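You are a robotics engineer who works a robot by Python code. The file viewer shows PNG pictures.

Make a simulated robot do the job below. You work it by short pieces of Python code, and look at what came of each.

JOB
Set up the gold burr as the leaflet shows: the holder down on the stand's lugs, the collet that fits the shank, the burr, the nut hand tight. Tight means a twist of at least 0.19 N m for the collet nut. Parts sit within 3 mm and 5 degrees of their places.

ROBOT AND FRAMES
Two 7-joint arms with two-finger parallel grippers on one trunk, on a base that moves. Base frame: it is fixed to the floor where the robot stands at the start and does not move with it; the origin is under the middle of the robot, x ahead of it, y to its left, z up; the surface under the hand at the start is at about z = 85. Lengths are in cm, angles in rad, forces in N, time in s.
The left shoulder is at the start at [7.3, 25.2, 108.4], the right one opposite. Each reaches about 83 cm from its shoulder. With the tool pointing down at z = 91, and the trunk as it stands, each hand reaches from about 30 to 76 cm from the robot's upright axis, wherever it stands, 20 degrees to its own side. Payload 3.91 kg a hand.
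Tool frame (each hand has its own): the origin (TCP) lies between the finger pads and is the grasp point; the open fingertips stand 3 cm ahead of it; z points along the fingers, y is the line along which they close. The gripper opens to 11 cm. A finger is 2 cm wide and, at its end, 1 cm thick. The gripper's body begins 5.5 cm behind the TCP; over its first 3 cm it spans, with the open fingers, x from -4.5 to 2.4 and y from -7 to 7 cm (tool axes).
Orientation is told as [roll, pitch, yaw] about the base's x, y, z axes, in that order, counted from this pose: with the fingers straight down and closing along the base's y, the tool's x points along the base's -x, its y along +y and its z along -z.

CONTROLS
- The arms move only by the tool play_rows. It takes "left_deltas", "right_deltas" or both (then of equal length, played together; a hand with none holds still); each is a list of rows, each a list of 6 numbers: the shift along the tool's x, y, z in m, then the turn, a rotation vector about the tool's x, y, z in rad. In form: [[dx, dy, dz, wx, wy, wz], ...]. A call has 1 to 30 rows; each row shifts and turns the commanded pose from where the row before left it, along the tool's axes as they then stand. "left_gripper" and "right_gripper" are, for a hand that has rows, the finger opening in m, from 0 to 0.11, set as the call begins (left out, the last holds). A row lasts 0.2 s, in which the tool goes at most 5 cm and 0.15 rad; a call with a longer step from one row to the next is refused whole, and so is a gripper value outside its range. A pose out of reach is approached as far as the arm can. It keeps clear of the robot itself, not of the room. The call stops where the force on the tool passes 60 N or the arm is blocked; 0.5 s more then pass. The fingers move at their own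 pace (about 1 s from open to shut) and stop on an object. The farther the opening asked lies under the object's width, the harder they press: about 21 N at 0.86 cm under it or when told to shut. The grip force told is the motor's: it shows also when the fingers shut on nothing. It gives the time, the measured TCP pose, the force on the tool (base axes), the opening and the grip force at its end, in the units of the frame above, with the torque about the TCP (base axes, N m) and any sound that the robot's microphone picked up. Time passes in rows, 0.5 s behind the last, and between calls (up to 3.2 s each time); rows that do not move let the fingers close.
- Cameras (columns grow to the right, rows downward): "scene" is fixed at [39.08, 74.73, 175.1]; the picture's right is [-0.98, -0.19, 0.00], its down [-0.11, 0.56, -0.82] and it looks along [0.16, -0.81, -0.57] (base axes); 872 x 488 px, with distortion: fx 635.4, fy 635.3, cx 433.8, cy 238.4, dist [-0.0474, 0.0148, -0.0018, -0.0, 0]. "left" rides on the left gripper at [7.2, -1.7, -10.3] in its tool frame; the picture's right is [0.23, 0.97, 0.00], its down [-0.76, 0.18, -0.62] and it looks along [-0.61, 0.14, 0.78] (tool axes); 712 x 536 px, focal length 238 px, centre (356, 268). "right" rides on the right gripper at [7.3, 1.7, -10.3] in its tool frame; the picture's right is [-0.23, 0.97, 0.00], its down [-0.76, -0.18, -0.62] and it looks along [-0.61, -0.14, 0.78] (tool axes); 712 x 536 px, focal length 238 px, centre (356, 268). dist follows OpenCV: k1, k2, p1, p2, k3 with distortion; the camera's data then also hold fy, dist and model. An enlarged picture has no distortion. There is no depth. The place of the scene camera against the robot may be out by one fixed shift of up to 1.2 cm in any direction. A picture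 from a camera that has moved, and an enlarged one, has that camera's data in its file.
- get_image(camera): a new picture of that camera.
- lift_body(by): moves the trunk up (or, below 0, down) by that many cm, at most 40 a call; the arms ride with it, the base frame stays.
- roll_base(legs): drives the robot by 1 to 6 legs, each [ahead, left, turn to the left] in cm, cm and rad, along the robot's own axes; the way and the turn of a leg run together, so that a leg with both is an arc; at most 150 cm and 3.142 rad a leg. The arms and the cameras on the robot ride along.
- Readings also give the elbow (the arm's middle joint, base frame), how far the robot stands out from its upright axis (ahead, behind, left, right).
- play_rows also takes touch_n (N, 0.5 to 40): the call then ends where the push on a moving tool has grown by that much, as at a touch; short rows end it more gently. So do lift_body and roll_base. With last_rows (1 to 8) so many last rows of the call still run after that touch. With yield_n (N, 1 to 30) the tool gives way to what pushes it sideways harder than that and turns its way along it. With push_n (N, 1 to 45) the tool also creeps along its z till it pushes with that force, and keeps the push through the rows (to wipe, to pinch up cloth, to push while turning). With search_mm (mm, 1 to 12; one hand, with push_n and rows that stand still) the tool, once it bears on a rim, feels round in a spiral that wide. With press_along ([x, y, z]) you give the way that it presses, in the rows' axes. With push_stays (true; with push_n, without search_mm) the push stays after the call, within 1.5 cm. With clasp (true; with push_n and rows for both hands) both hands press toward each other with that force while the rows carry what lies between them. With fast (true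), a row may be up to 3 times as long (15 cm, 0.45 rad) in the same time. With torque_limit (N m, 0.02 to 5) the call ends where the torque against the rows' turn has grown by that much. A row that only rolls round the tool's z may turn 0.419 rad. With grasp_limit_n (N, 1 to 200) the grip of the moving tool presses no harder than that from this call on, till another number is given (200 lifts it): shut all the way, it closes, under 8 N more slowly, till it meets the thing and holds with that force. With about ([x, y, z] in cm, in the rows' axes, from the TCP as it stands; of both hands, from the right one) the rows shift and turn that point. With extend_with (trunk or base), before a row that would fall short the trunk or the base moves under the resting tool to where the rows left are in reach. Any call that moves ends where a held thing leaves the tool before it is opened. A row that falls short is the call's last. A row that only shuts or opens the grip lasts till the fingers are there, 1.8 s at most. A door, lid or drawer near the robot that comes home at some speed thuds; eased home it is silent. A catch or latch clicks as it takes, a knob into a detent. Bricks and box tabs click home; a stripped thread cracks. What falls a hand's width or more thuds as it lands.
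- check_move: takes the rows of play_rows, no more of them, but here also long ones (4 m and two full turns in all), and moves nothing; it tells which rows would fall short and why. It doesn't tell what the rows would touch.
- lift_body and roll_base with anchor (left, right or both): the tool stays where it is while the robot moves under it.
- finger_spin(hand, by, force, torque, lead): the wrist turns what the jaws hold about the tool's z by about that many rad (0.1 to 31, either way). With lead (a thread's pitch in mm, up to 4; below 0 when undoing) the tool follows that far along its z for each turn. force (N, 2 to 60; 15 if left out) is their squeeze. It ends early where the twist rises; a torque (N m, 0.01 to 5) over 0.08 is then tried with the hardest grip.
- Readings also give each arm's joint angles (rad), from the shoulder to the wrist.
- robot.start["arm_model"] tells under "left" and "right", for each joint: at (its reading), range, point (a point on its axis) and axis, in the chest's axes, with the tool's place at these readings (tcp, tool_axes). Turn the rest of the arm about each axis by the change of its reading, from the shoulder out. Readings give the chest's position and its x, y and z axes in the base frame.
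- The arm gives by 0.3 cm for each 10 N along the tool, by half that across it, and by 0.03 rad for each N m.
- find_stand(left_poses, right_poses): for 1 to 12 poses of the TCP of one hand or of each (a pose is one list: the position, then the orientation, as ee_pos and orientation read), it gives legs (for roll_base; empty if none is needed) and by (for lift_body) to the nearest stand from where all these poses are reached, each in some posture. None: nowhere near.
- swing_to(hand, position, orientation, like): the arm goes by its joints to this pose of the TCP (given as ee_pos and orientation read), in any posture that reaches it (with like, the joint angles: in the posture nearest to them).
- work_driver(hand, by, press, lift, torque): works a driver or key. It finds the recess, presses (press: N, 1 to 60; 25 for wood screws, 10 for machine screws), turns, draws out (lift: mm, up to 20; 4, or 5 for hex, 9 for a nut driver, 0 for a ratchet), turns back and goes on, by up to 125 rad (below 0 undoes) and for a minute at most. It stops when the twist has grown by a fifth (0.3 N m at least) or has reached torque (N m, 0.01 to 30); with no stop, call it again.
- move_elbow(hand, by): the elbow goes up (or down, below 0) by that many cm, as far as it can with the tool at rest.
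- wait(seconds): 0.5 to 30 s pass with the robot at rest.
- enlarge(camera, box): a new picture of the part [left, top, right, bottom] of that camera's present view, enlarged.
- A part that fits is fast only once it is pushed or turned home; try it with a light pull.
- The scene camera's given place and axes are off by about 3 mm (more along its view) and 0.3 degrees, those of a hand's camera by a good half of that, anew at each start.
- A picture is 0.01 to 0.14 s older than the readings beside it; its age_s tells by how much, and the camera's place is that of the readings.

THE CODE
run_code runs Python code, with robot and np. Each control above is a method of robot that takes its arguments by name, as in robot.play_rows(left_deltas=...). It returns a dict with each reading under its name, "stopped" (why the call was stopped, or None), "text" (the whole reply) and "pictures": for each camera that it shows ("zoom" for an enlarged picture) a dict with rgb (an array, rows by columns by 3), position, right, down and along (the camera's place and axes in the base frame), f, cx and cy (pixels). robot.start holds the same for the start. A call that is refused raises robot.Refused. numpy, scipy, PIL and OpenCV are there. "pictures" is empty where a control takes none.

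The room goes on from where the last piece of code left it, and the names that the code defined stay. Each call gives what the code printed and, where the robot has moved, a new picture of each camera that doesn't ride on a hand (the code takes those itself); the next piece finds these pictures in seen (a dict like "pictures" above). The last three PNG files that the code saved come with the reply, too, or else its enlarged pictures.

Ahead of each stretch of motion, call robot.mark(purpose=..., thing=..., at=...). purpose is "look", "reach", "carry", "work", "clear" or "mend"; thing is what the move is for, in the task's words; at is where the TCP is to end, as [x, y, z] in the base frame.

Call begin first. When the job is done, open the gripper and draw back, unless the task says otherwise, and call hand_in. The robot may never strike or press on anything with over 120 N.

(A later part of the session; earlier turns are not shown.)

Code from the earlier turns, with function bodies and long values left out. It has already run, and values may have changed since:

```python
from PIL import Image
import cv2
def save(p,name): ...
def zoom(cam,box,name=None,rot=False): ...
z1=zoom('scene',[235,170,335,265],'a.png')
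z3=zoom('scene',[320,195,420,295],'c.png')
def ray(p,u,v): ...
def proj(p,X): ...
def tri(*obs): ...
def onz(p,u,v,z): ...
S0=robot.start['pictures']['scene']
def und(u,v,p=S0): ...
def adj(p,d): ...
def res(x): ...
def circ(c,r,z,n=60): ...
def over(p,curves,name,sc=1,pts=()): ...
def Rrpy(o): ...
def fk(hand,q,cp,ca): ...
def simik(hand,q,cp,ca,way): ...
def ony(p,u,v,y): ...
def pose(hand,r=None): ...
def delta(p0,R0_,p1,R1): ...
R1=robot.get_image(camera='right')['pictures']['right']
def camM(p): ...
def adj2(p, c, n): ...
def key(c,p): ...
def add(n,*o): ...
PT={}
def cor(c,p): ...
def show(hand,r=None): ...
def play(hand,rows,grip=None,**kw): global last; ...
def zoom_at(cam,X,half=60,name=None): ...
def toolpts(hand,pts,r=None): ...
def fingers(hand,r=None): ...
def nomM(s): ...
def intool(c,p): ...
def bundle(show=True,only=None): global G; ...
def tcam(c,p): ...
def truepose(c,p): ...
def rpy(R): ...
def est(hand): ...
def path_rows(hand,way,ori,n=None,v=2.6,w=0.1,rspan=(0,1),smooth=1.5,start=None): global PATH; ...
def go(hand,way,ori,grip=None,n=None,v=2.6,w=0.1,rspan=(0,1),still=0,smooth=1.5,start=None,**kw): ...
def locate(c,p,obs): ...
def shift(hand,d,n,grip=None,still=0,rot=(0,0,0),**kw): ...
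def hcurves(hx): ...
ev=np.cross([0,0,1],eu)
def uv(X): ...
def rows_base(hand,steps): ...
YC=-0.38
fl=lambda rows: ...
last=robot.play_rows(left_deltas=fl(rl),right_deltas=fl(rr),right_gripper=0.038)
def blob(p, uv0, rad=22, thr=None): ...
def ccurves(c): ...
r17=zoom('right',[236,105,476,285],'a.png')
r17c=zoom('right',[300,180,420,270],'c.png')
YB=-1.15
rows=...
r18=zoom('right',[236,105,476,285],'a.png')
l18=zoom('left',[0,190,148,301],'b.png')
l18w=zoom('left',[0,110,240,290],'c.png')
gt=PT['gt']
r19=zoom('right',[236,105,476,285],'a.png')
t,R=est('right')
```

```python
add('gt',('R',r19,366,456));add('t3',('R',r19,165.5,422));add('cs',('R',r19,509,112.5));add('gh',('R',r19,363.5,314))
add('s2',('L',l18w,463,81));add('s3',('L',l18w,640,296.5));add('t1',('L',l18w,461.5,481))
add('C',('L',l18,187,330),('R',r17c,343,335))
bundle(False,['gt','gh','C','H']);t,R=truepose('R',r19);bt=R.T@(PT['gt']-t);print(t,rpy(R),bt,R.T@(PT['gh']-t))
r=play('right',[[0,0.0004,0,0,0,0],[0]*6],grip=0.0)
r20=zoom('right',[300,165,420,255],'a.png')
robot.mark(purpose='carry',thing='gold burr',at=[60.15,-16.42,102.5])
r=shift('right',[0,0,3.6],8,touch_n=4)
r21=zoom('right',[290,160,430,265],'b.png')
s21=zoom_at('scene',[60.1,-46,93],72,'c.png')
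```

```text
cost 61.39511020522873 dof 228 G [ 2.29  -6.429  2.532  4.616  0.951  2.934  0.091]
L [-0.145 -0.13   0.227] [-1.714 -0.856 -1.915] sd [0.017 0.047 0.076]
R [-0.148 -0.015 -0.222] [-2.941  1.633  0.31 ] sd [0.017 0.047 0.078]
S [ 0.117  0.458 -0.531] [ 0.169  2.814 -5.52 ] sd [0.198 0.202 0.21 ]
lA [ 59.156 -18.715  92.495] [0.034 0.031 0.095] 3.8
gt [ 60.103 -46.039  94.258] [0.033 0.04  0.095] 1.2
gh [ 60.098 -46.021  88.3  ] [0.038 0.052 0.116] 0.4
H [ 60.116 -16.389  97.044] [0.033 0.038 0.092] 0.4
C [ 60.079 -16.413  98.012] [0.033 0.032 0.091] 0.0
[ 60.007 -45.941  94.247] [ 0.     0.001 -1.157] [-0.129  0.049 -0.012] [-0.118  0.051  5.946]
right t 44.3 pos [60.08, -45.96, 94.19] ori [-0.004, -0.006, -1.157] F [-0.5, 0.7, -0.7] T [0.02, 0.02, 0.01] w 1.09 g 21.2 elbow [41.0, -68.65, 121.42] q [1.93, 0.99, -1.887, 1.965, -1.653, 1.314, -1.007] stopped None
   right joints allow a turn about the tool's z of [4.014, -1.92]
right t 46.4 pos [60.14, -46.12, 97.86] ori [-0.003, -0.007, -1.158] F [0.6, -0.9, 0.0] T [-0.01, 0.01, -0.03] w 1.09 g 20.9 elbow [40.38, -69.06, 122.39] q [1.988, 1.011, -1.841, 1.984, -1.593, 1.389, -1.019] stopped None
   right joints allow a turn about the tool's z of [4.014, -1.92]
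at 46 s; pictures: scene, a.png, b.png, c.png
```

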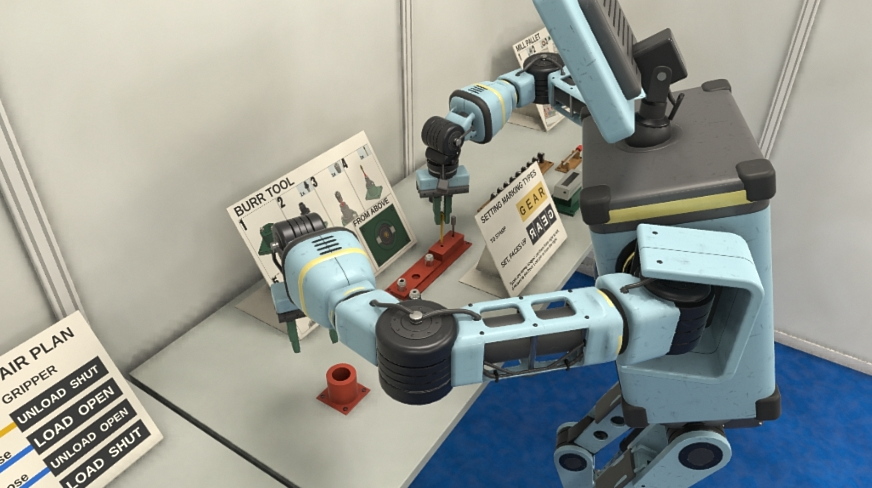

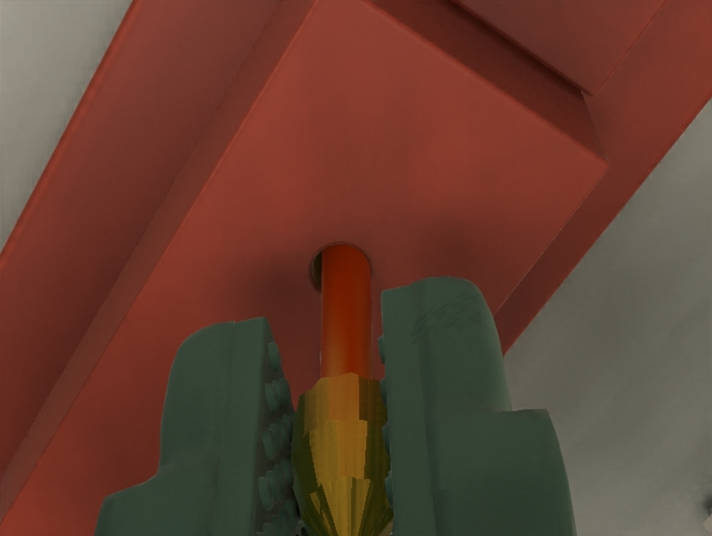

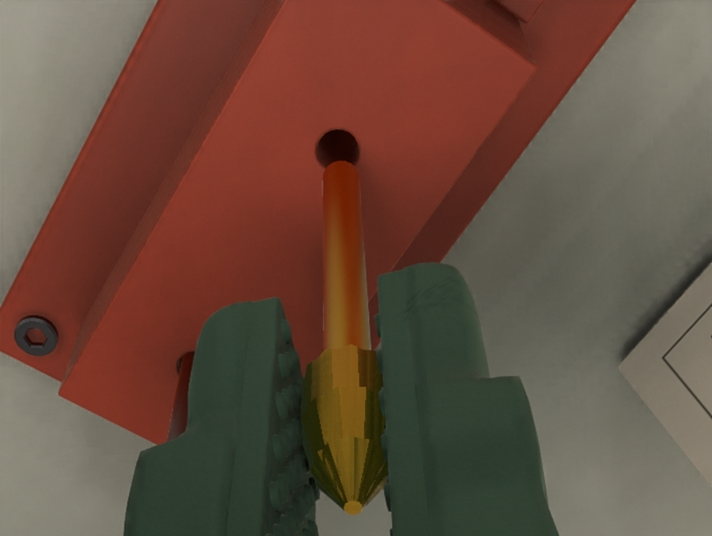

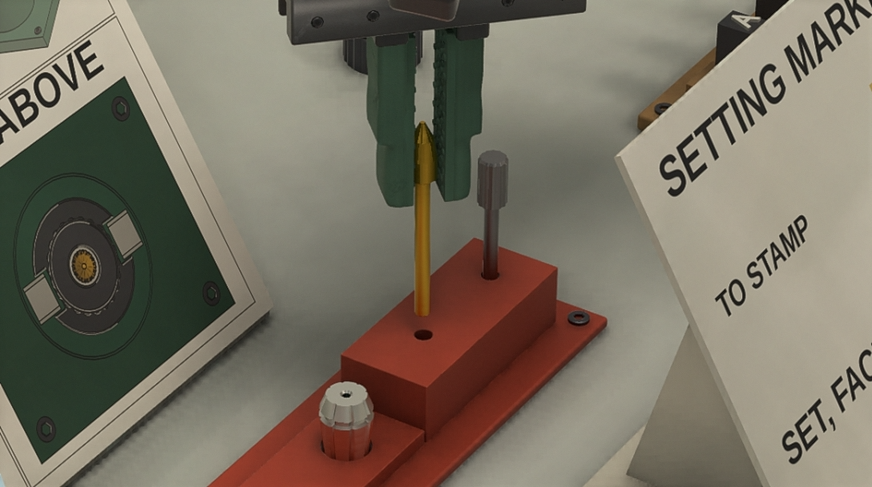

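```python
t,R=locate('R',r21,[('t3',36,335.5),('gh',338,151)])
tc=tcam('R',r21);tip=onz(tc,353,508,-0.03)
ps=cor('S',s21)
for L_ in (8.4,8.6,8.8):
    e=onz(tc,341,178,L_-0.03);print(L_,tip,e,proj(ps,t+R@e),proj(ps,t+R@tip))
C=PT['C'];Rg=Rrpy([0,0,YC]);e=onz(tc,341,178,8.6);T=C-Rg@np.r_[e[:2],0];print(T)
rows=path_rows('right',[[t[0]+0.4,t[1]+2,104],[T[0],T[1]-5,108.8],[T[0],T[1],108.6],[T[0],T[1],107.7]],[0,0,YC],n=15,smooth=1.2,rspan=(0.2,0.9),start=(t,R));print(PATH)
print(robot.check_move(right_deltas=fl(rows))['text'])
robot.mark(purpose='carry',thing='gold burr',at=[float(T[0]),float(T[1]),102.5])
r=play('right',rows)
r22=zoom('right',[256,100,456,250],'a.png')
l22=zoom('left',[0,200,120,290],'b.png')
s22=zoom_at('scene',[60.1,-16.4,101],72,'c.png')
l22w=zoom('left',[0,110,240,290])
r22c=zoom('right',[290,160,430,265])
t,R=est('right');print(t,rpy(R),proj(cor('R',r22),[PT['s1'],PT['s2'],PT['s3'],PT['s4']]))
```

```text
located [ 60.175 -46.086  97.9  ] [-0.001 -0.005 -1.156] res [ 0.3  0.7  0.1 -0.8]
8.4 [-0.2   0.03 -0.03] [0.14 0.01 8.37] [422.346 308.051] [422.709 121.395]
8.6 [-0.2   0.03 -0.03] [ 0.06 -0.01  8.57] [422.307 311.03 ] [422.709 121.395]
8.8 [-0.2   0.03 -0.03] [-0.02 -0.02  8.77] [422.019 314.032] [422.709 121.395]
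[ 60.129 -16.422  98.012]
[[ 60.175 -46.086  97.9  ]
 [ 60.239 -45.767  98.874]
 [ 60.338 -45.269 100.392]
 [ 60.465 -44.593 102.341]
 [ 60.545 -43.208 104.018]
 [ 60.506 -40.601 104.738]
 [ 60.448 -37.653 105.363]
 [ 60.388 -34.574 106.015]
 [ 60.326 -31.451 106.676]
 [ 60.266 -28.373 107.328]
 [ 60.208 -25.423 107.953]
 [ 60.156 -22.688 108.51 ]
 [ 60.131 -20.232 108.727]
 [ 60.129 -18.189 108.63 ]
 [ 60.129 -16.94  108.229]
 [ 60.129 -16.422 107.7  ]]
every row is in reach
right t 49.9 pos [60.21, -16.43, 107.61] ori [0.0, 0.001, -0.38] F [-0.1, 0.5, -0.6] T [0.0, 0.0, -0.01] w 1.09 g 21.1 elbow [53.06, -46.47, 127.63] q [2.077, 0.208, -1.648, 1.656, -1.377, 1.52, -1.33] stopped None
   right joints allow a turn about the tool's z of [4.887, -1.571]
[ 60.11  -16.388 107.687] [-0.001  0.002 -0.381] [[182.31  116.313]
 [490.569  33.353]
 [517.383 280.107]
 [252.934 340.055]]
at 50 s; pictures: scene, a.png, b.png, c.png
```

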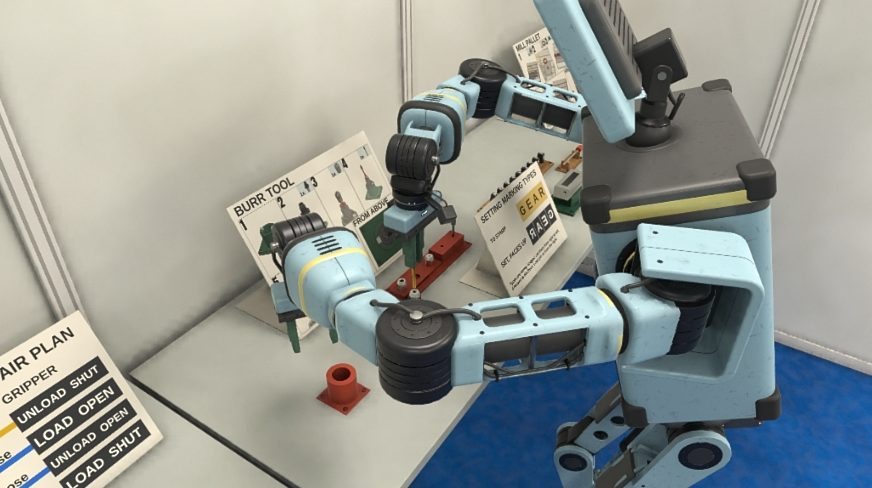

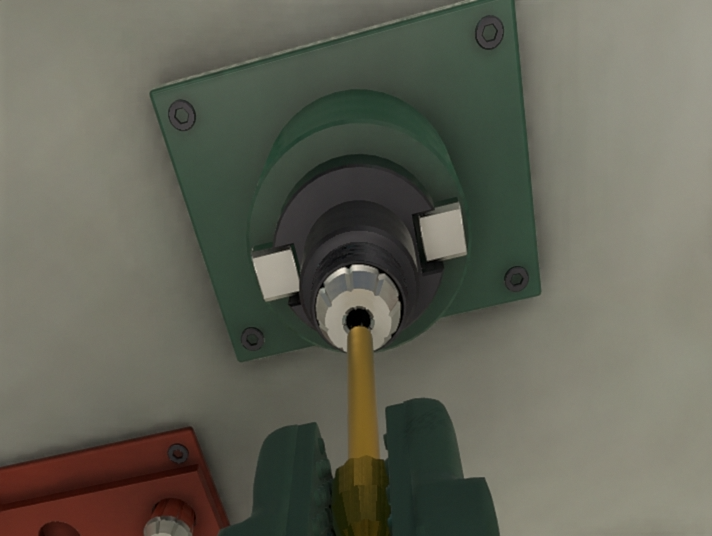

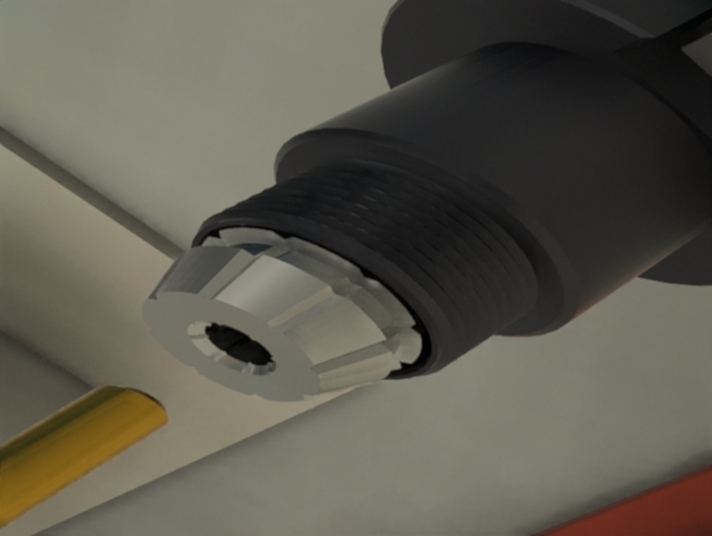

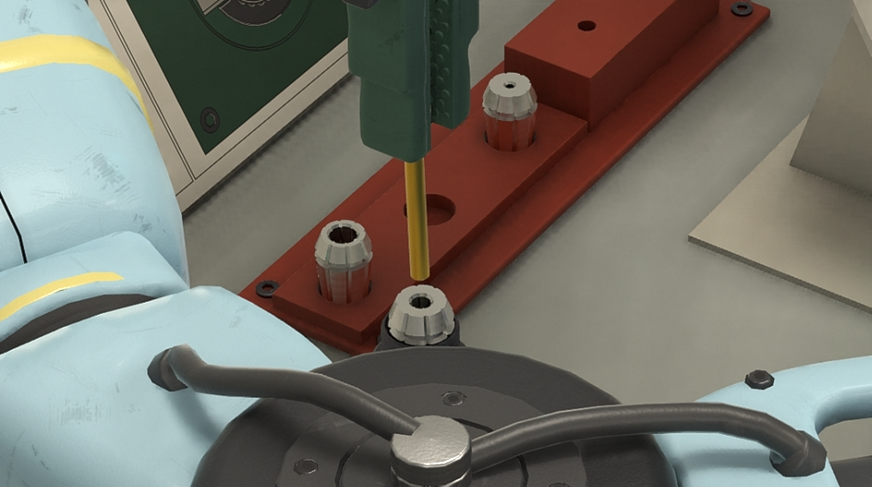

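```python
t,R=locate('R',r22,[('s1',182,115.5),('s2',489.5,32.5),('s3',516.5,279),('s4',252.5,339),('t1',178,453.5),('C',358.5,320.5)])
def crop(p,box,sc,name,curves=(),pts=()):
    over(p,curves,name,sc,pts);Image.open(name).crop([int(b*sc) for b in box]).save(name)
def track(pa,uv,pb,uv0=None,w=25,s=20):
    uv0=uv if uv0 is None else uv0
    A=cv2.getRectSubPix(pa['rgb'],(2*w+1,2*w+1),tuple(map(float,uv)));B=cv2.getRectSubPix(pb['rgb'],(2*(w+s)+1,)*2,tuple(map(float,uv0)))
    M=cv2.matchTemplate(B,A,cv2.TM_CCOEFF_NORMED);j,i=np.unravel_index(M.argmax(),M.shape)
    f=lambda a,b,c:0.5*(a-c)/(a-2*b+c)
    return uv0[0]+i-s+f(*M[j,i-1:i+2]),uv0[1]+j-s+f(*M[j-1:j+2,i])
def locL(pw):
    return locate('L',pw,[('s2',*track(l18w,(463,81),pw)),('s3',*track(l18w,(640,296.5),pw)),('t1',*track(l18w,(461.5,481),pw)),('lB',*track(l18w,proj(cor('L',l18w),PT['lB']),pw))])
locL(l22w)
pr,pl,ps=cor('R',r22),cor('L',l22),cor('S',s22)
Cn,e_=tri((pr,358.5,320.5),(pl,231.5,348),(ps,420.5,301.5));print('bore',Cn,e_,PT['C'])
def goldmask(p):
    im=cv2.GaussianBlur(p['rgb'].astype(np.float32),(0,0),0.6);r_,g_,b_=im[...,0],im[...,1],im[...,2]
    return ((g_-b_)/(g_+1)>0.42)&(g_/(r_+1)>0.55)
def midline(p,Xs,half=0.5):
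    m=goldmask(p).astype(np.float32);out=[]
    for X in Xs:
        n=np.cross(X-p['position'],[0,0,1]);n/=np.linalg.norm(n);s=np.linspace(-half,half,201);q=proj(p,X+s[:,None]*n).astype(np.float32)
        val=cv2.remap(m,q[None,:,0],q[None,:,1],cv2.INTER_LINEAR)[0];i=np.where(val>0.5)[0]
        if len(i): out.append((X[2],(s[i[0]]+s[i[-1]])/2,s[i[-1]]-s[i[0]],n[0],n[1]))
    return np.array(out)
ax=lambda zs:[np.array([Cn[0],Cn[1],z]) for z in zs]
print(midline(cor('R',r22c),ax([99.3,100,101,102,103,104])));print(midline(pl,ax([99.3,99.5,99.7,99.9])));print(midline(ps,ax([99.3,100,101,102,103])))
tipw=t+R@onz(tcam('R',r22c),*track(r21,(353,508),r22c,w=12,s=8),-0.03);print('tip',tipw-Cn)
cs=[circ(Cn,0.3,99.0,20),circ(Cn,0.3,100,20),circ(Cn,0.78,Cn[2])]
crop(cor('R',r22c),(250,60,430,260),4,'a.png',cs);crop(pl,(0,260,360,536),3,'b.png',cs);crop(ps,(370,220,470,350),6,'c.png',cs)
```

```text
located [ 60.143 -16.391 107.75 ] [-0.     0.002 -0.381] res [-0.1 -0.4  0.3 -0.3  0.2 -0.1  0.1 -0.2 -0.2  0.3 -0.1  0.8]
located [ 73.609   1.165 101.208] [ 0.002 -0.002 -0.991] res [ 0.3 -0.3  0.2  0.4 -0.   0.5 -0.2 -0.2]
bore [ 60.08 -16.4   98.04] [0.02, 0.01, 0.01] [ 60.079 -16.413  98.012]
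[[ 99.3    -0.01    0.45   -0.563  -0.826]
 [100.     -0.023   0.465  -0.563  -0.826]
 [101.     -0.033   0.475  -0.563  -0.826]
 [102.     -0.042   0.485  -0.563  -0.826]
 [103.     -0.05    0.49   -0.563  -0.826]
 [104.     -0.055   0.49   -0.563  -0.826]]
[[99.3   -0.022  0.565 -0.942  0.336]
 [99.5   -0.027  0.565 -0.942  0.336]
 [99.7   -0.033  0.555 -0.942  0.336]
 [99.9   -0.04   0.56  -0.942  0.336]]
[[ 99.3    -0.06    0.58   -0.974  -0.226]
 [100.     -0.043   0.555  -0.974  -0.226]
 [101.     -0.077   0.525  -0.974  -0.226]
 [102.     -0.115   0.55   -0.974  -0.226]
 [103.     -0.133   0.545  -0.974  -0.226]]
tip [ 0.257 -0.047  9.74 ]
at 50 s; pictures: a.png, b.png, c.png
```

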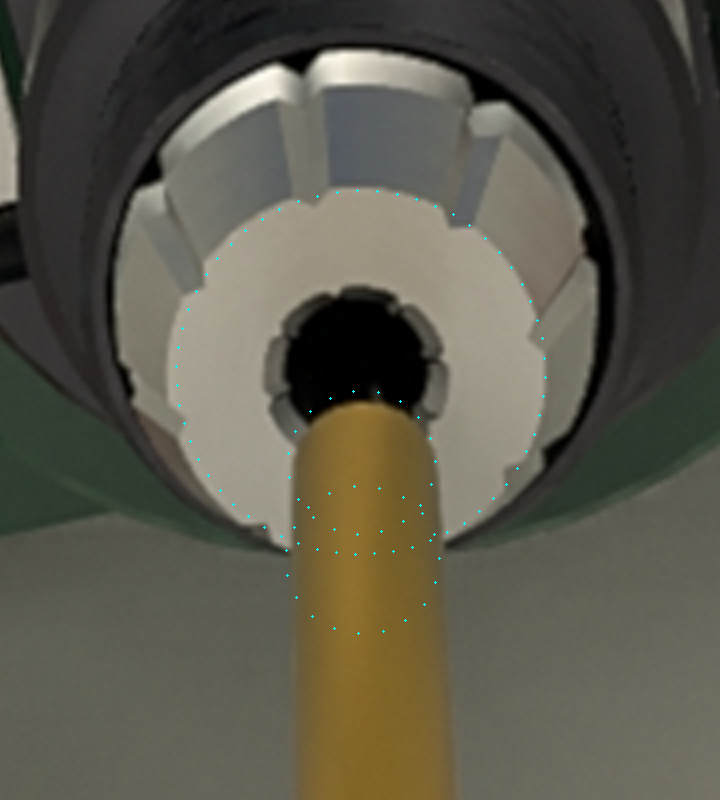

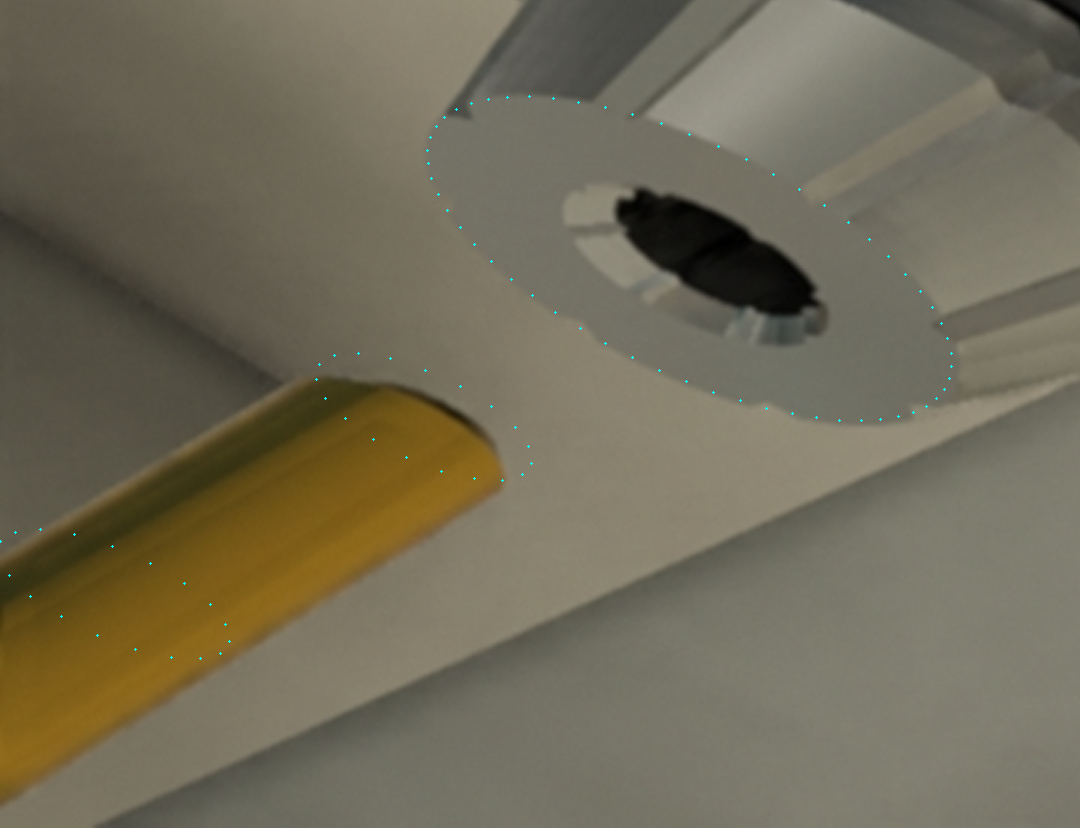

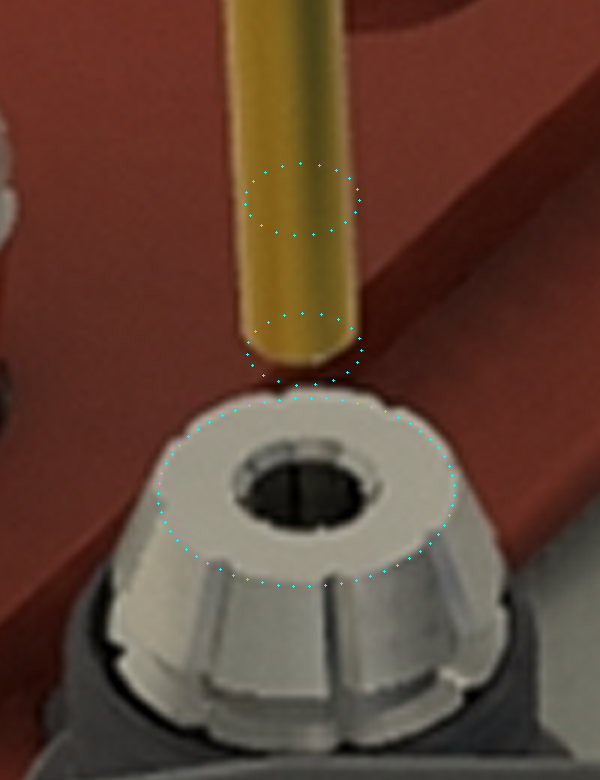

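```python
rows=[[0,0,0.003,0,0,0]]*2+[[0,0,0.002,0,0,0]]*5
r=play('right',rows,touch_n=2.5)
def look3():
    a=zoom('right',[256,100,456,250],'a.png');b=zoom('left',[0,200,120,290],'b.png');c=zoom_at('scene',[60.1,-16.4,101],72,'c.png')
    w=zoom('left',[0,110,240,290]);d=zoom('right',[290,160,430,265]);locL(w)
    ob=[]
    for n in('s1','s2','s3','s4'):
        q=proj(cor('R',a),PT[n])
        try:
            b_=blob(a,q,17)
            if np.linalg.norm(q-b_)<9 and 22<q[1]<510: ob.append((n,*b_))
        except Exception as ex: pass
    t,R=locate('R',a,ob);return a,b,c,d,t,R
r23,l23,s23,r23c,t,R=look3()
print(midline(cor('R',r23c),ax([98.3,99,100,101,102])));print(midline(cor('L',l23),ax([98.4,98.8,99.3,99.9])));print(midline(cor('S',s23),ax([98.5,99.3,100,101])))
tipw=t+R@onz(tcam('R',r23c),*track(r21,(353,508),r23c,w=12,s=12),-0.03);print('tip',tipw-Cn)
```

```text
right t 51.6 pos [60.14, -16.63, 106.13] ori [0.001, 0.003, -0.38] F [1.3, -0.8, -0.2] T [0.06, -0.03, 0.0] w 1.09 g 21.0 elbow [53.18, -46.49, 127.49] q [2.073, 0.213, -1.684, 1.67, -1.386, 1.48, -1.326] stopped None
   right joints allow a turn about the tool's z of [4.887, -1.571]
located [ 73.608   1.172 101.205] [ 0.001 -0.002 -0.991] res [ 0.3 -0.3  0.3  0.5 -0.   0.5 -0.3 -0.1]
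located [ 60.166 -16.504 106.187] [ 0.002  0.003 -0.381] res [-0.2 -0.1  0.2  0.1  0.2 -0.2 -0.1 -0.2]
[[ 98.3     0.01    0.71   -0.552  -0.834]
 [ 99.      0.017   0.455  -0.552  -0.834]
 [100.      0.018   0.475  -0.552  -0.834]
 [101.      0.02    0.47   -0.552  -0.834]
 [102.      0.01    0.5    -0.552  -0.834]]
[[98.4   -0.08   0.55  -0.942  0.336]
 [98.8   -0.097  0.555 -0.942  0.336]
 [99.3   -0.107  0.555 -0.942  0.336]
 [99.9   -0.125  0.56  -0.942  0.336]]
[[ 98.5    -0.015   0.53   -0.974  -0.226]
 [ 99.3    -0.037   0.585  -0.974  -0.226]
 [100.     -0.06    0.53   -0.974  -0.226]
 [101.     -0.092   0.555  -0.974  -0.226]]
tip [ 0.28  -0.16   8.176]
at 52 s; pictures: scene, a.png, b.png, c.png
```

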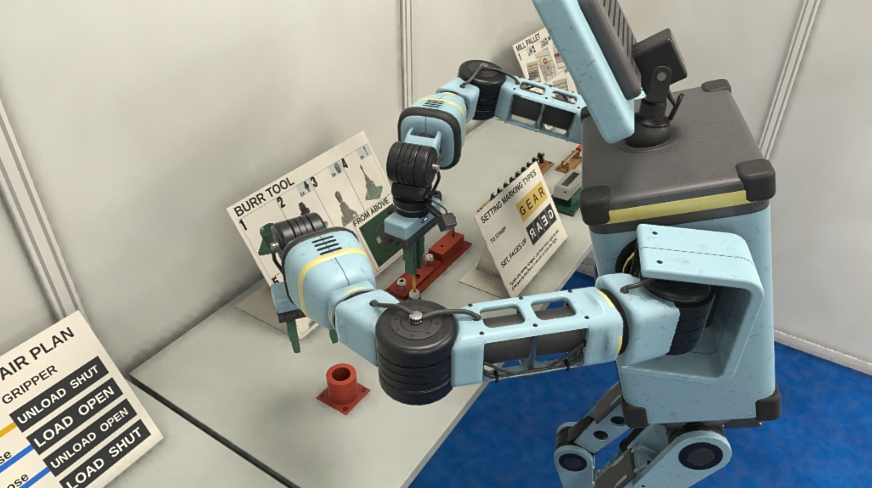

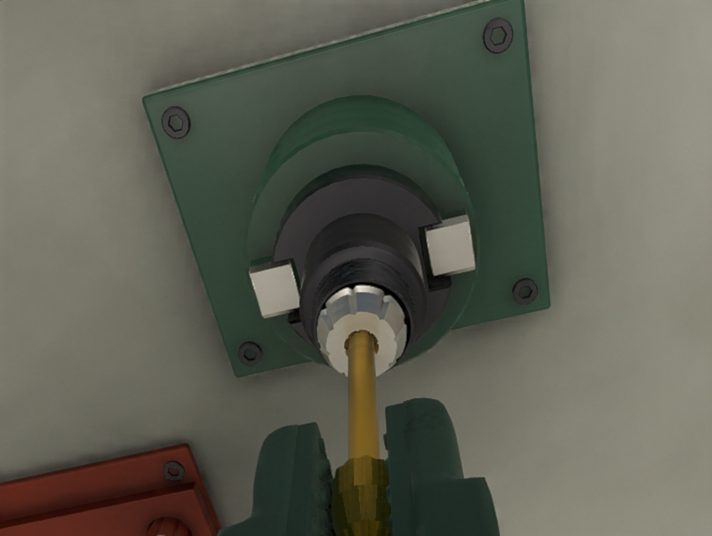

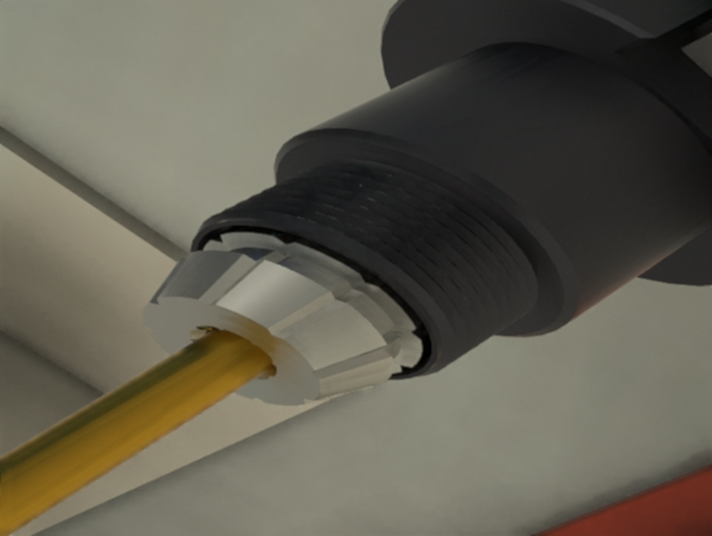

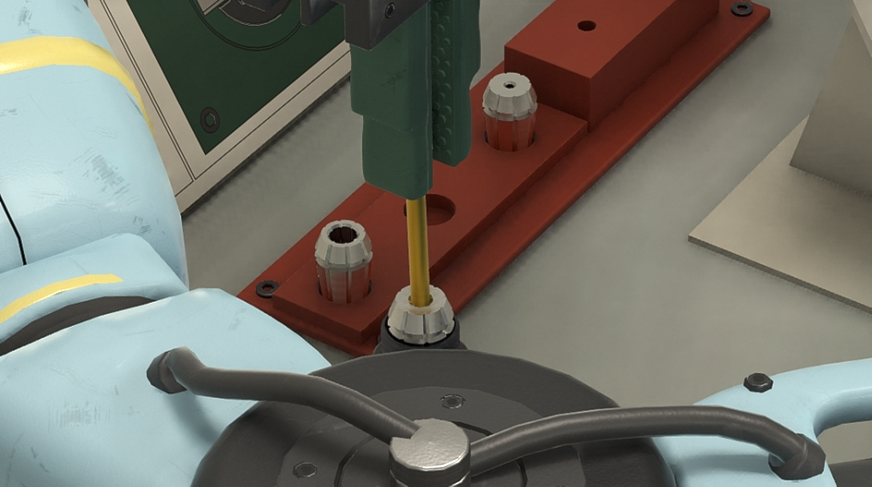

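```python
steps=[[-0.08,0.04,-0.15,-0.0015,-0.009,0]]*3+[[0,0,-0.3]]*15
r=play('right',rows_base('right',steps),touch_n=3)
r24,l24,s24,r24c,t,R=look3()
print(midline(cor('R',r24c),ax([98.5,99,99.5])));print(midline(cor('L',l24),ax([98.4,98.8,99.3,99.9])))
q=track(r21,(353,508),r24c,w=12,s=14);print(q);tipw=t+R@onz(tcam('R',r24c),*q,-0.03);print('tip',tipw-Cn)
```

```text
right t 55.5 pos [59.74, -16.24, 102.22] ori [0.005, -0.021, -0.381] F [-0.5, -0.4, 0.5] T [0.03, 0.03, 0.0] w 1.09 g 20.9 elbow [53.36, -46.07, 125.3] q [2.018, 0.201, -1.733, 1.693, -1.473, 1.422, -1.288] stopped stopped in row 17 (right hand): the force on the tool changed by as much as was asked; the commanded pose now lies on the row's line, as far along as the tool got
   right joints allow a turn about the tool's z of [4.363, -1.571]
   stopped in row 17 (right hand) the force on the tool changed by as much as was asked; the commanded pose now lies on the row's line, as far along as the tool got
located [ 73.609   1.162 101.216] [ 0.002 -0.002 -0.991] res [ 0.3 -0.3  0.3  0.3  0.3  0.9 -0.4 -0.2]
located [ 59.874 -16.246 102.188] [ 0.005 -0.021 -0.381] res [-0.1  0.1  0.2  0.4 -0.  -0.   0.2 -0.3]
[[98.5   -0.07   0.51  -0.549 -0.836]
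 [99.    -0.08   0.74  -0.549 -0.836]
 [99.5   -0.013  0.965 -0.549 -0.836]]
[[98.4   -0.07   0.41  -0.942  0.336]]
(np.float64(353.11321790516376), np.float64(505.02307841181755))
tip [-0.044  0.131  4.182]
at 55 s; pictures: scene, a.png, b.png, c.png
```

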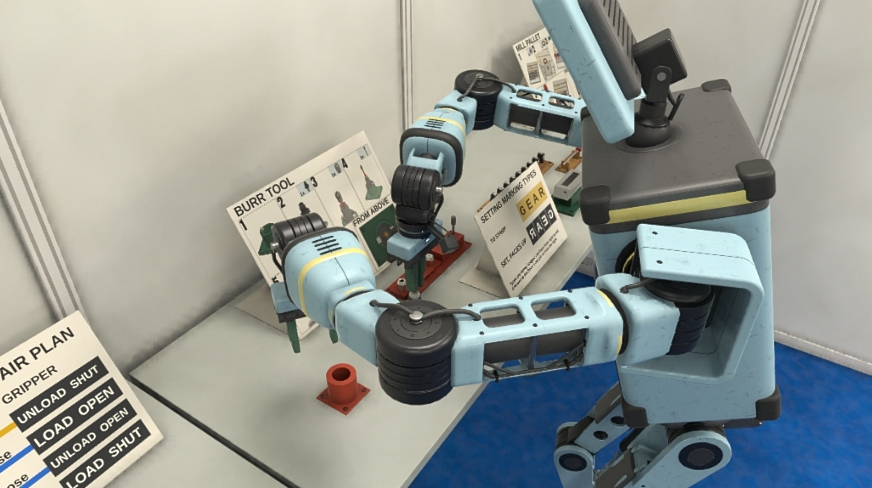

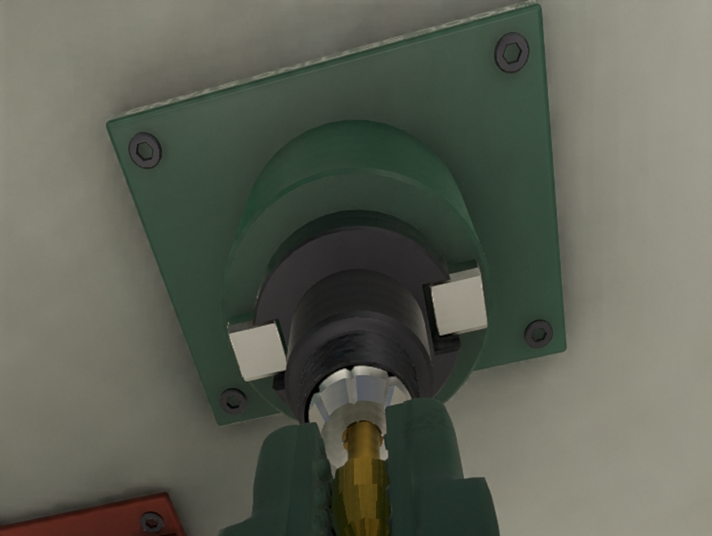

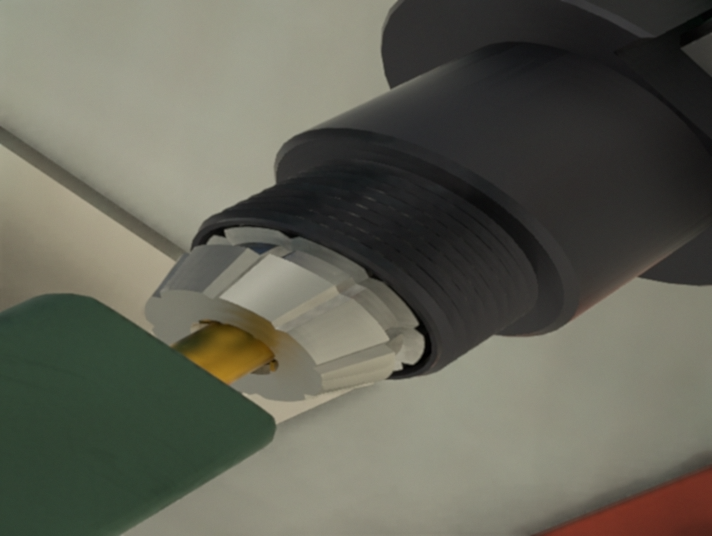

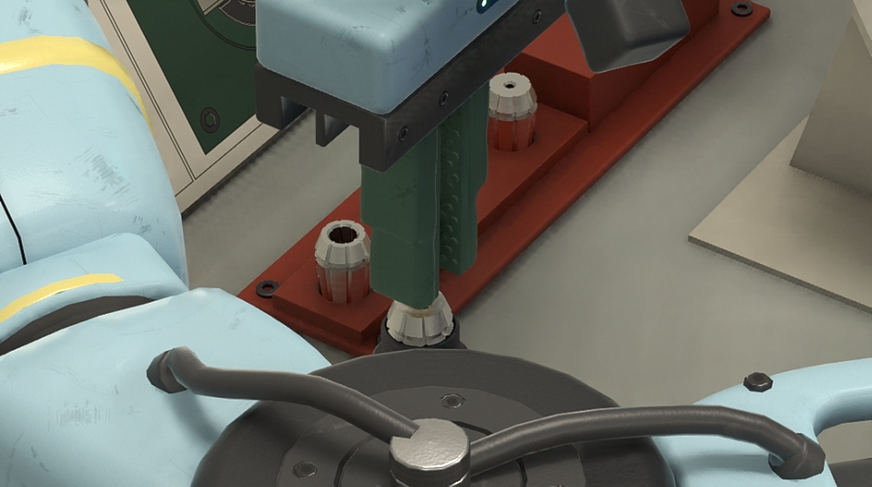

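```python
robot.mark(purpose='clear',thing='gold burr',at=[60,-16.4,107])
r=play('right',[[0]*6],grip=0.056)
r25=zoom('right',[236,105,476,285],'a.png')
# rectify the leaflet's finished picture from the first scene enlargement
p1=cor('S',z1);A_=onz(p1,386,474,85.2);B_=onz(p1,635,263,85.2);ex=(B_-A_)/np.linalg.norm(B_-A_)
o,d=ray(p1,224,191);T_=o+d*((A_-o)@ex)/(d@ex);ey=(T_-A_)/np.linalg.norm(T_-A_);print(A_,B_,T_)
def rect(p,x0,x1,y0,y1,k=60):
    X,Y=np.meshgrid(np.arange(x0,x1,1/k),np.arange(y1,y0,-1/k));q=proj(p,A_+X[...,None]*ex+Y[...,None]*ey).astype(np.float32)
    return cv2.remap(p['rgb'],q[...,0],q[...,1],cv2.INTER_CUBIC)
Image.fromarray(rect(cor('S',z3),13,29,0,15)).save('b.png')
```

```text
right t 56.2 pos [59.79, -16.22, 102.09] ori [0.007, -0.025, -0.38] F [-0.3, -0.6, 0.3] T [-0.03, 0.0, 0.0] w 5.61 g 0.1 elbow [53.54, -46.14, 125.21] q [2.018, 0.199, -1.733, 1.696, -1.478, 1.421, -1.283] stopped None
   left_mean force [-0.05, 0.02, 0.03]
   right_mean force [0.07, 0.01, -0.03]
   right joints allow a turn about the tool's z of [4.363, -1.571]
[ 98.28 -35.68  85.2 ] [ 92.98 -55.09  85.2 ] [104.745 -37.445  98.681]
at 56 s; pictures: scene, a.png, b.png
```

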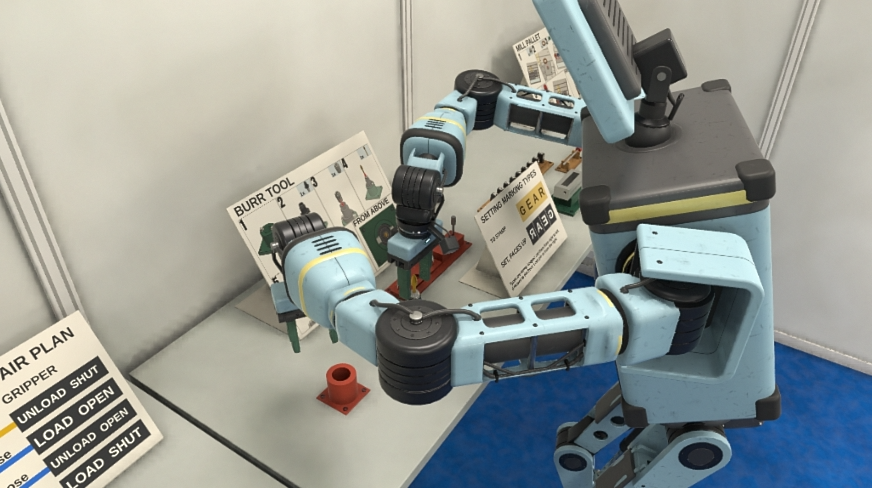

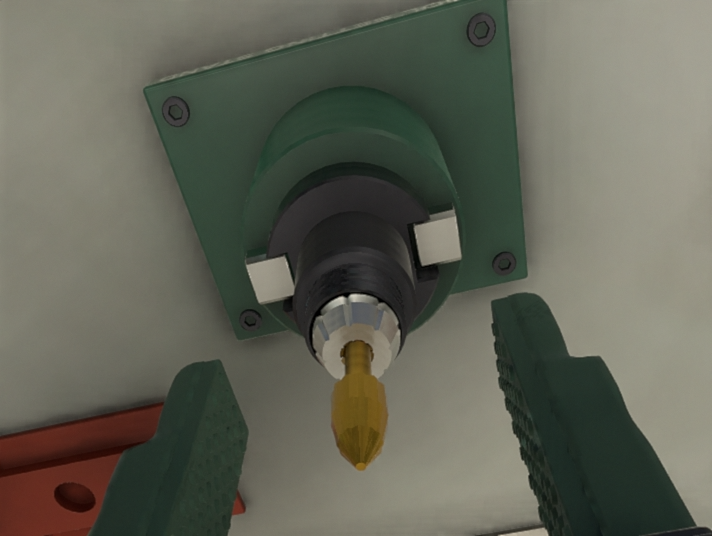

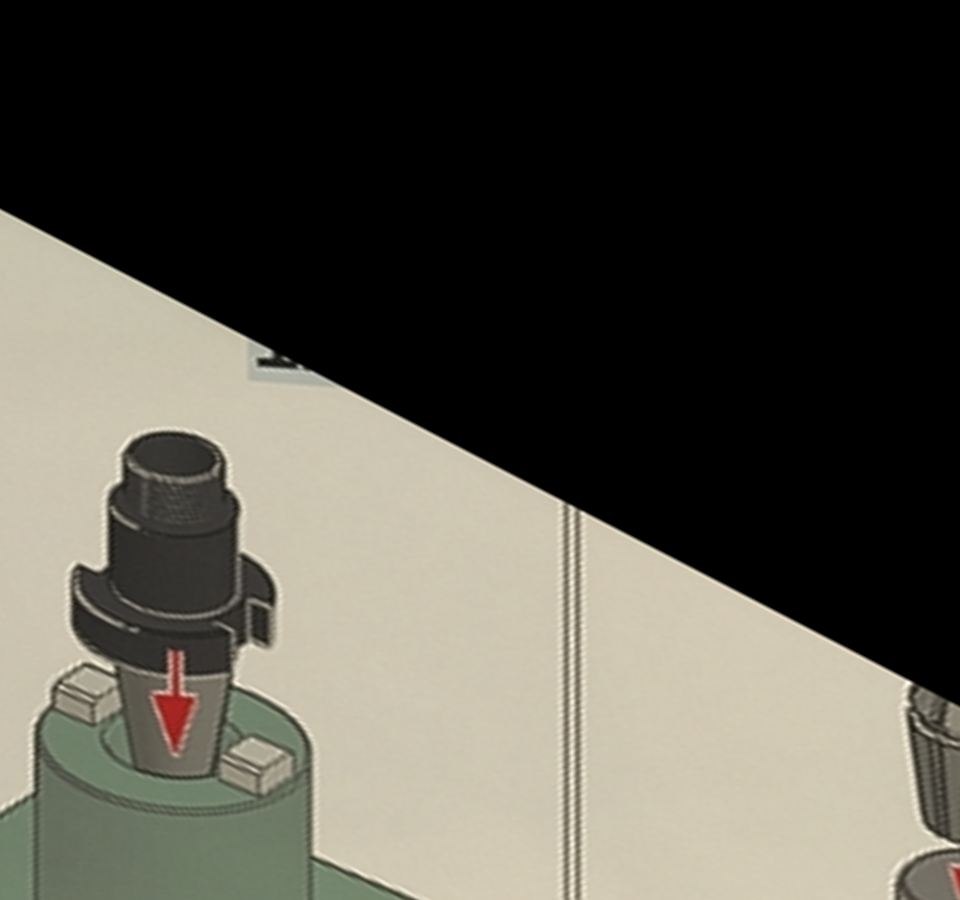

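```python
p1=cor('S',S0);A_=onz(p1,*und(301,338.5),85.3);B_=onz(p1,*und(416.5,241),85.3);ex=-ev
o,d=ray(p1,*und(226,208.5));T_=o+d*((A_-o)@ex)/(d@ex);ey=(T_-A_)/np.linalg.norm(T_-A_);print(A_,B_,T_)
Image.fromarray(rect(cor('S',z3),13,29,0,15)).save('b.png')
t,R=locate('R',r25,[('s1',176,111.5),('s2',481.5,30),('s3',504.5,263),('s4',250,320)])
s25=zoom_at('scene',[60.1,-16.4,101],72,'a.png')
p=cor('R',r25)
for z in(102.0,102.2,102.4):print(onz(p,361,466,z))
print(onz(p,357,353,98.03))
```

```text
[ 82.92 -12.29  85.3 ] [ 67.39 -51.04  85.3 ] [ 97.18  -18.002 111.089]
located [ 59.868 -16.165 102.136] [ 0.008 -0.025 -0.381] res [-0.5 -0.2  0.3 -0.6  0.1  0.8  0.4  0.1]
[ 60.24 -16.45 102.  ]
[ 60.1  -16.36 102.2 ]
[ 59.97 -16.27 102.4 ]
[ 60.09 -16.36  98.03]
at 56 s; pictures: b.png, a.png
```

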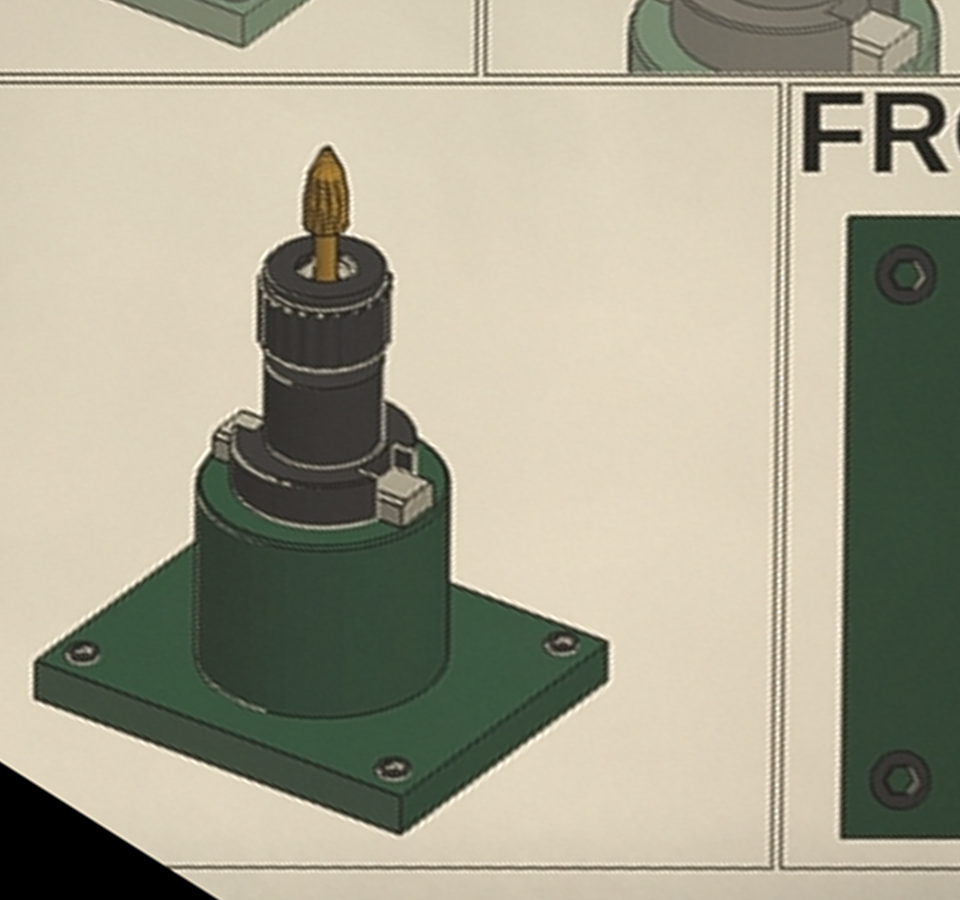

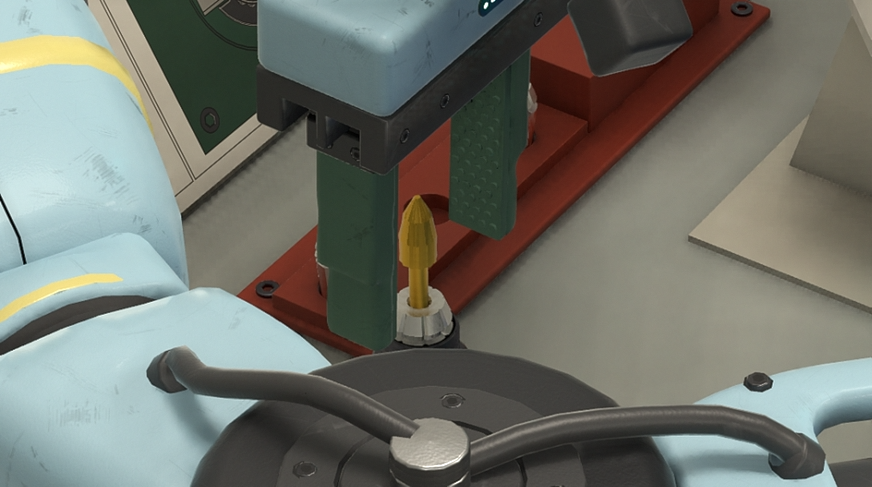

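```python
nt=PT['nt'];YN=-0.8;print(nt,onz(cor('R',R1),155,50,85.6),onz(cor('R',R1),150,222,85.2))
rows=path_rows('right',[[t[0]+0.1,t[1]-0.2,107.2],[nt[0]-1.8,nt[1]+12,103.5],[nt[0],nt[1],97],[nt[0],nt[1],91.6]],[0,0,YN],n=22,smooth=1.3,rspan=(0.1,0.7),start=(t,R));print(PATH)
print(robot.check_move(right_deltas=fl(rows))['text'],max(np.linalg.norm(np.array(rows)[:,:3],axis=1)))
q=simik('right',last['right_joint angles'],np.array(last['chest position']),last['chest axes'],[(PATH[i].round(1).tolist(),y) for i,y in((8,-0.6),(14,-0.8),(22,-0.8))]+[([nt[0],nt[1],88.4],-0.8)])
_,_,pts,_=fk('right',q,np.array(last['chest position']),last['chest axes'])
E=np.linspace([51.9,-35.9,104.2],[40.8,-63.6,104.2],30)
for a,b in((1,3),(3,5)):
    S_=np.linspace(pts[a],pts[b],30);print(np.linalg.norm(S_[:,None]-E[None],axis=2).min())
```

```text
[ 66.672 -71.69   87.264] [ 54.55 -67.62  85.6 ] [ 75.52 -87.45  85.2 ]
[[ 59.868 -16.165 102.136]
 [ 59.892 -16.214 103.348]
 [ 59.929 -16.31  105.064]
 [ 60.024 -16.928 106.691]
 [ 60.281 -19.133 106.956]
 [ 60.621 -22.133 106.707]
 [ 60.997 -25.458 106.423]
 [ 61.404 -29.049 106.117]
 [ 61.834 -32.853 105.792]
 [ 62.283 -36.815 105.454]
 [ 62.743 -40.884 105.106]
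 [ 63.21  -45.006 104.754]
 [ 63.677 -49.129 104.402]
 [ 64.137 -53.198 104.054]
 [ 64.586 -57.159 103.711]
 [ 65.042 -60.798 102.849]
 [ 65.515 -63.973 101.18 ]
 [ 65.954 -66.901  99.594]
 [ 66.349 -69.536  98.152]
 [ 66.617 -71.32   96.571]
 [ 66.67  -71.677  94.555]
 [ 66.672 -71.69   92.813]
 [ 66.672 -71.69   91.6  ]]
every row is in reach 0.041633370428767864
[61.8, -32.9, 105.8] -0.6 err 0.0 q [ 2.1   0.66 -1.74  1.88 -1.42  1.49 -1.34] elbow [ 48. -60. 127.]
[64.6, -57.2, 103.7] -0.8 err 0.0 q [ 2.09  1.13 -1.8   1.71 -1.49  1.52 -1.77] elbow [ 37. -71. 124.]
[66.7, -71.7, 91.6] -0.8 err 0.0 q [ 1.85  1.13 -1.87  1.23 -1.47  1.26 -2.26] elbow [ 37. -71. 120.]
[np.float64(66.67222059233157), np.float64(-71.69037940804209), 88.4] -0.8 err 0.0 q [ 1.78  1.1  -1.88  1.19 -1.46  1.19 -2.27] elbow [ 38. -71. 119.]
15.983601517776487
14.432674686012883
at 56 s; pictures: scene
```

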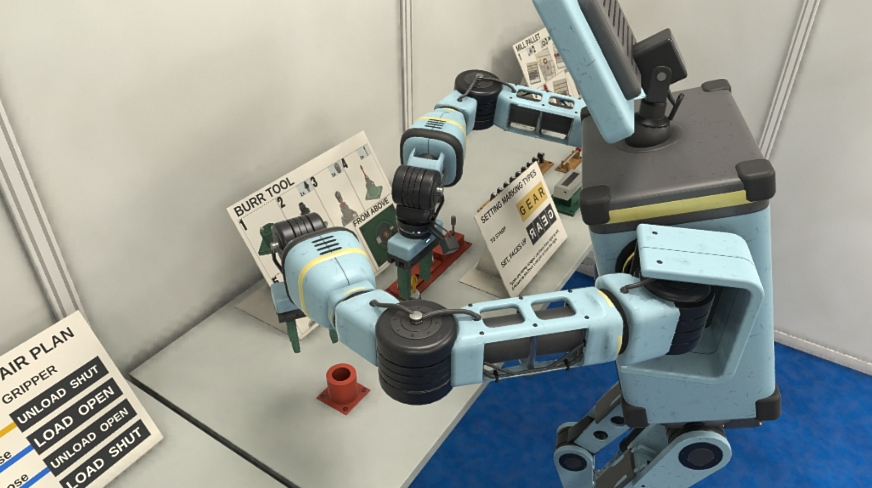

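```python
robot.mark(purpose='reach',thing='collet nut',at=[float(nt[0]),float(nt[1]),88.45])
r=play('right',rows)
r26=zoom('right',[266,120,446,255],'a.png')
s26=zoom_at('scene',[66.7,-71.7,89],72,'b.png')
s26b=zoom_at('scene',[60.1,-16.4,101],72)
l26=zoom('left',[0,200,120,290],'c.png');l26w=zoom('left',[0,110,240,290])
t,R=est('right');print(t,rpy(R),proj(cor('R',r26),nt))
```

```text
right t 61.0 pos [66.55, -71.81, 91.62] ori [0.001, -0.002, -0.801] F [-0.7, -0.5, -0.7] T [-0.03, -0.02, 0.0] w 5.61 g 0.1 elbow [37.09, -71.24, 119.49] q [1.827, 1.129, -1.838, 1.227, -1.484, 1.265, -2.258] stopped None
   right joints allow a turn about the tool's z of [5.236, -0.698]
[ 66.732 -71.792  91.692] [ 0.001 -0.002 -0.799] [362.248 385.183]
at 61 s; pictures: scene, a.png, b.png, c.png
```

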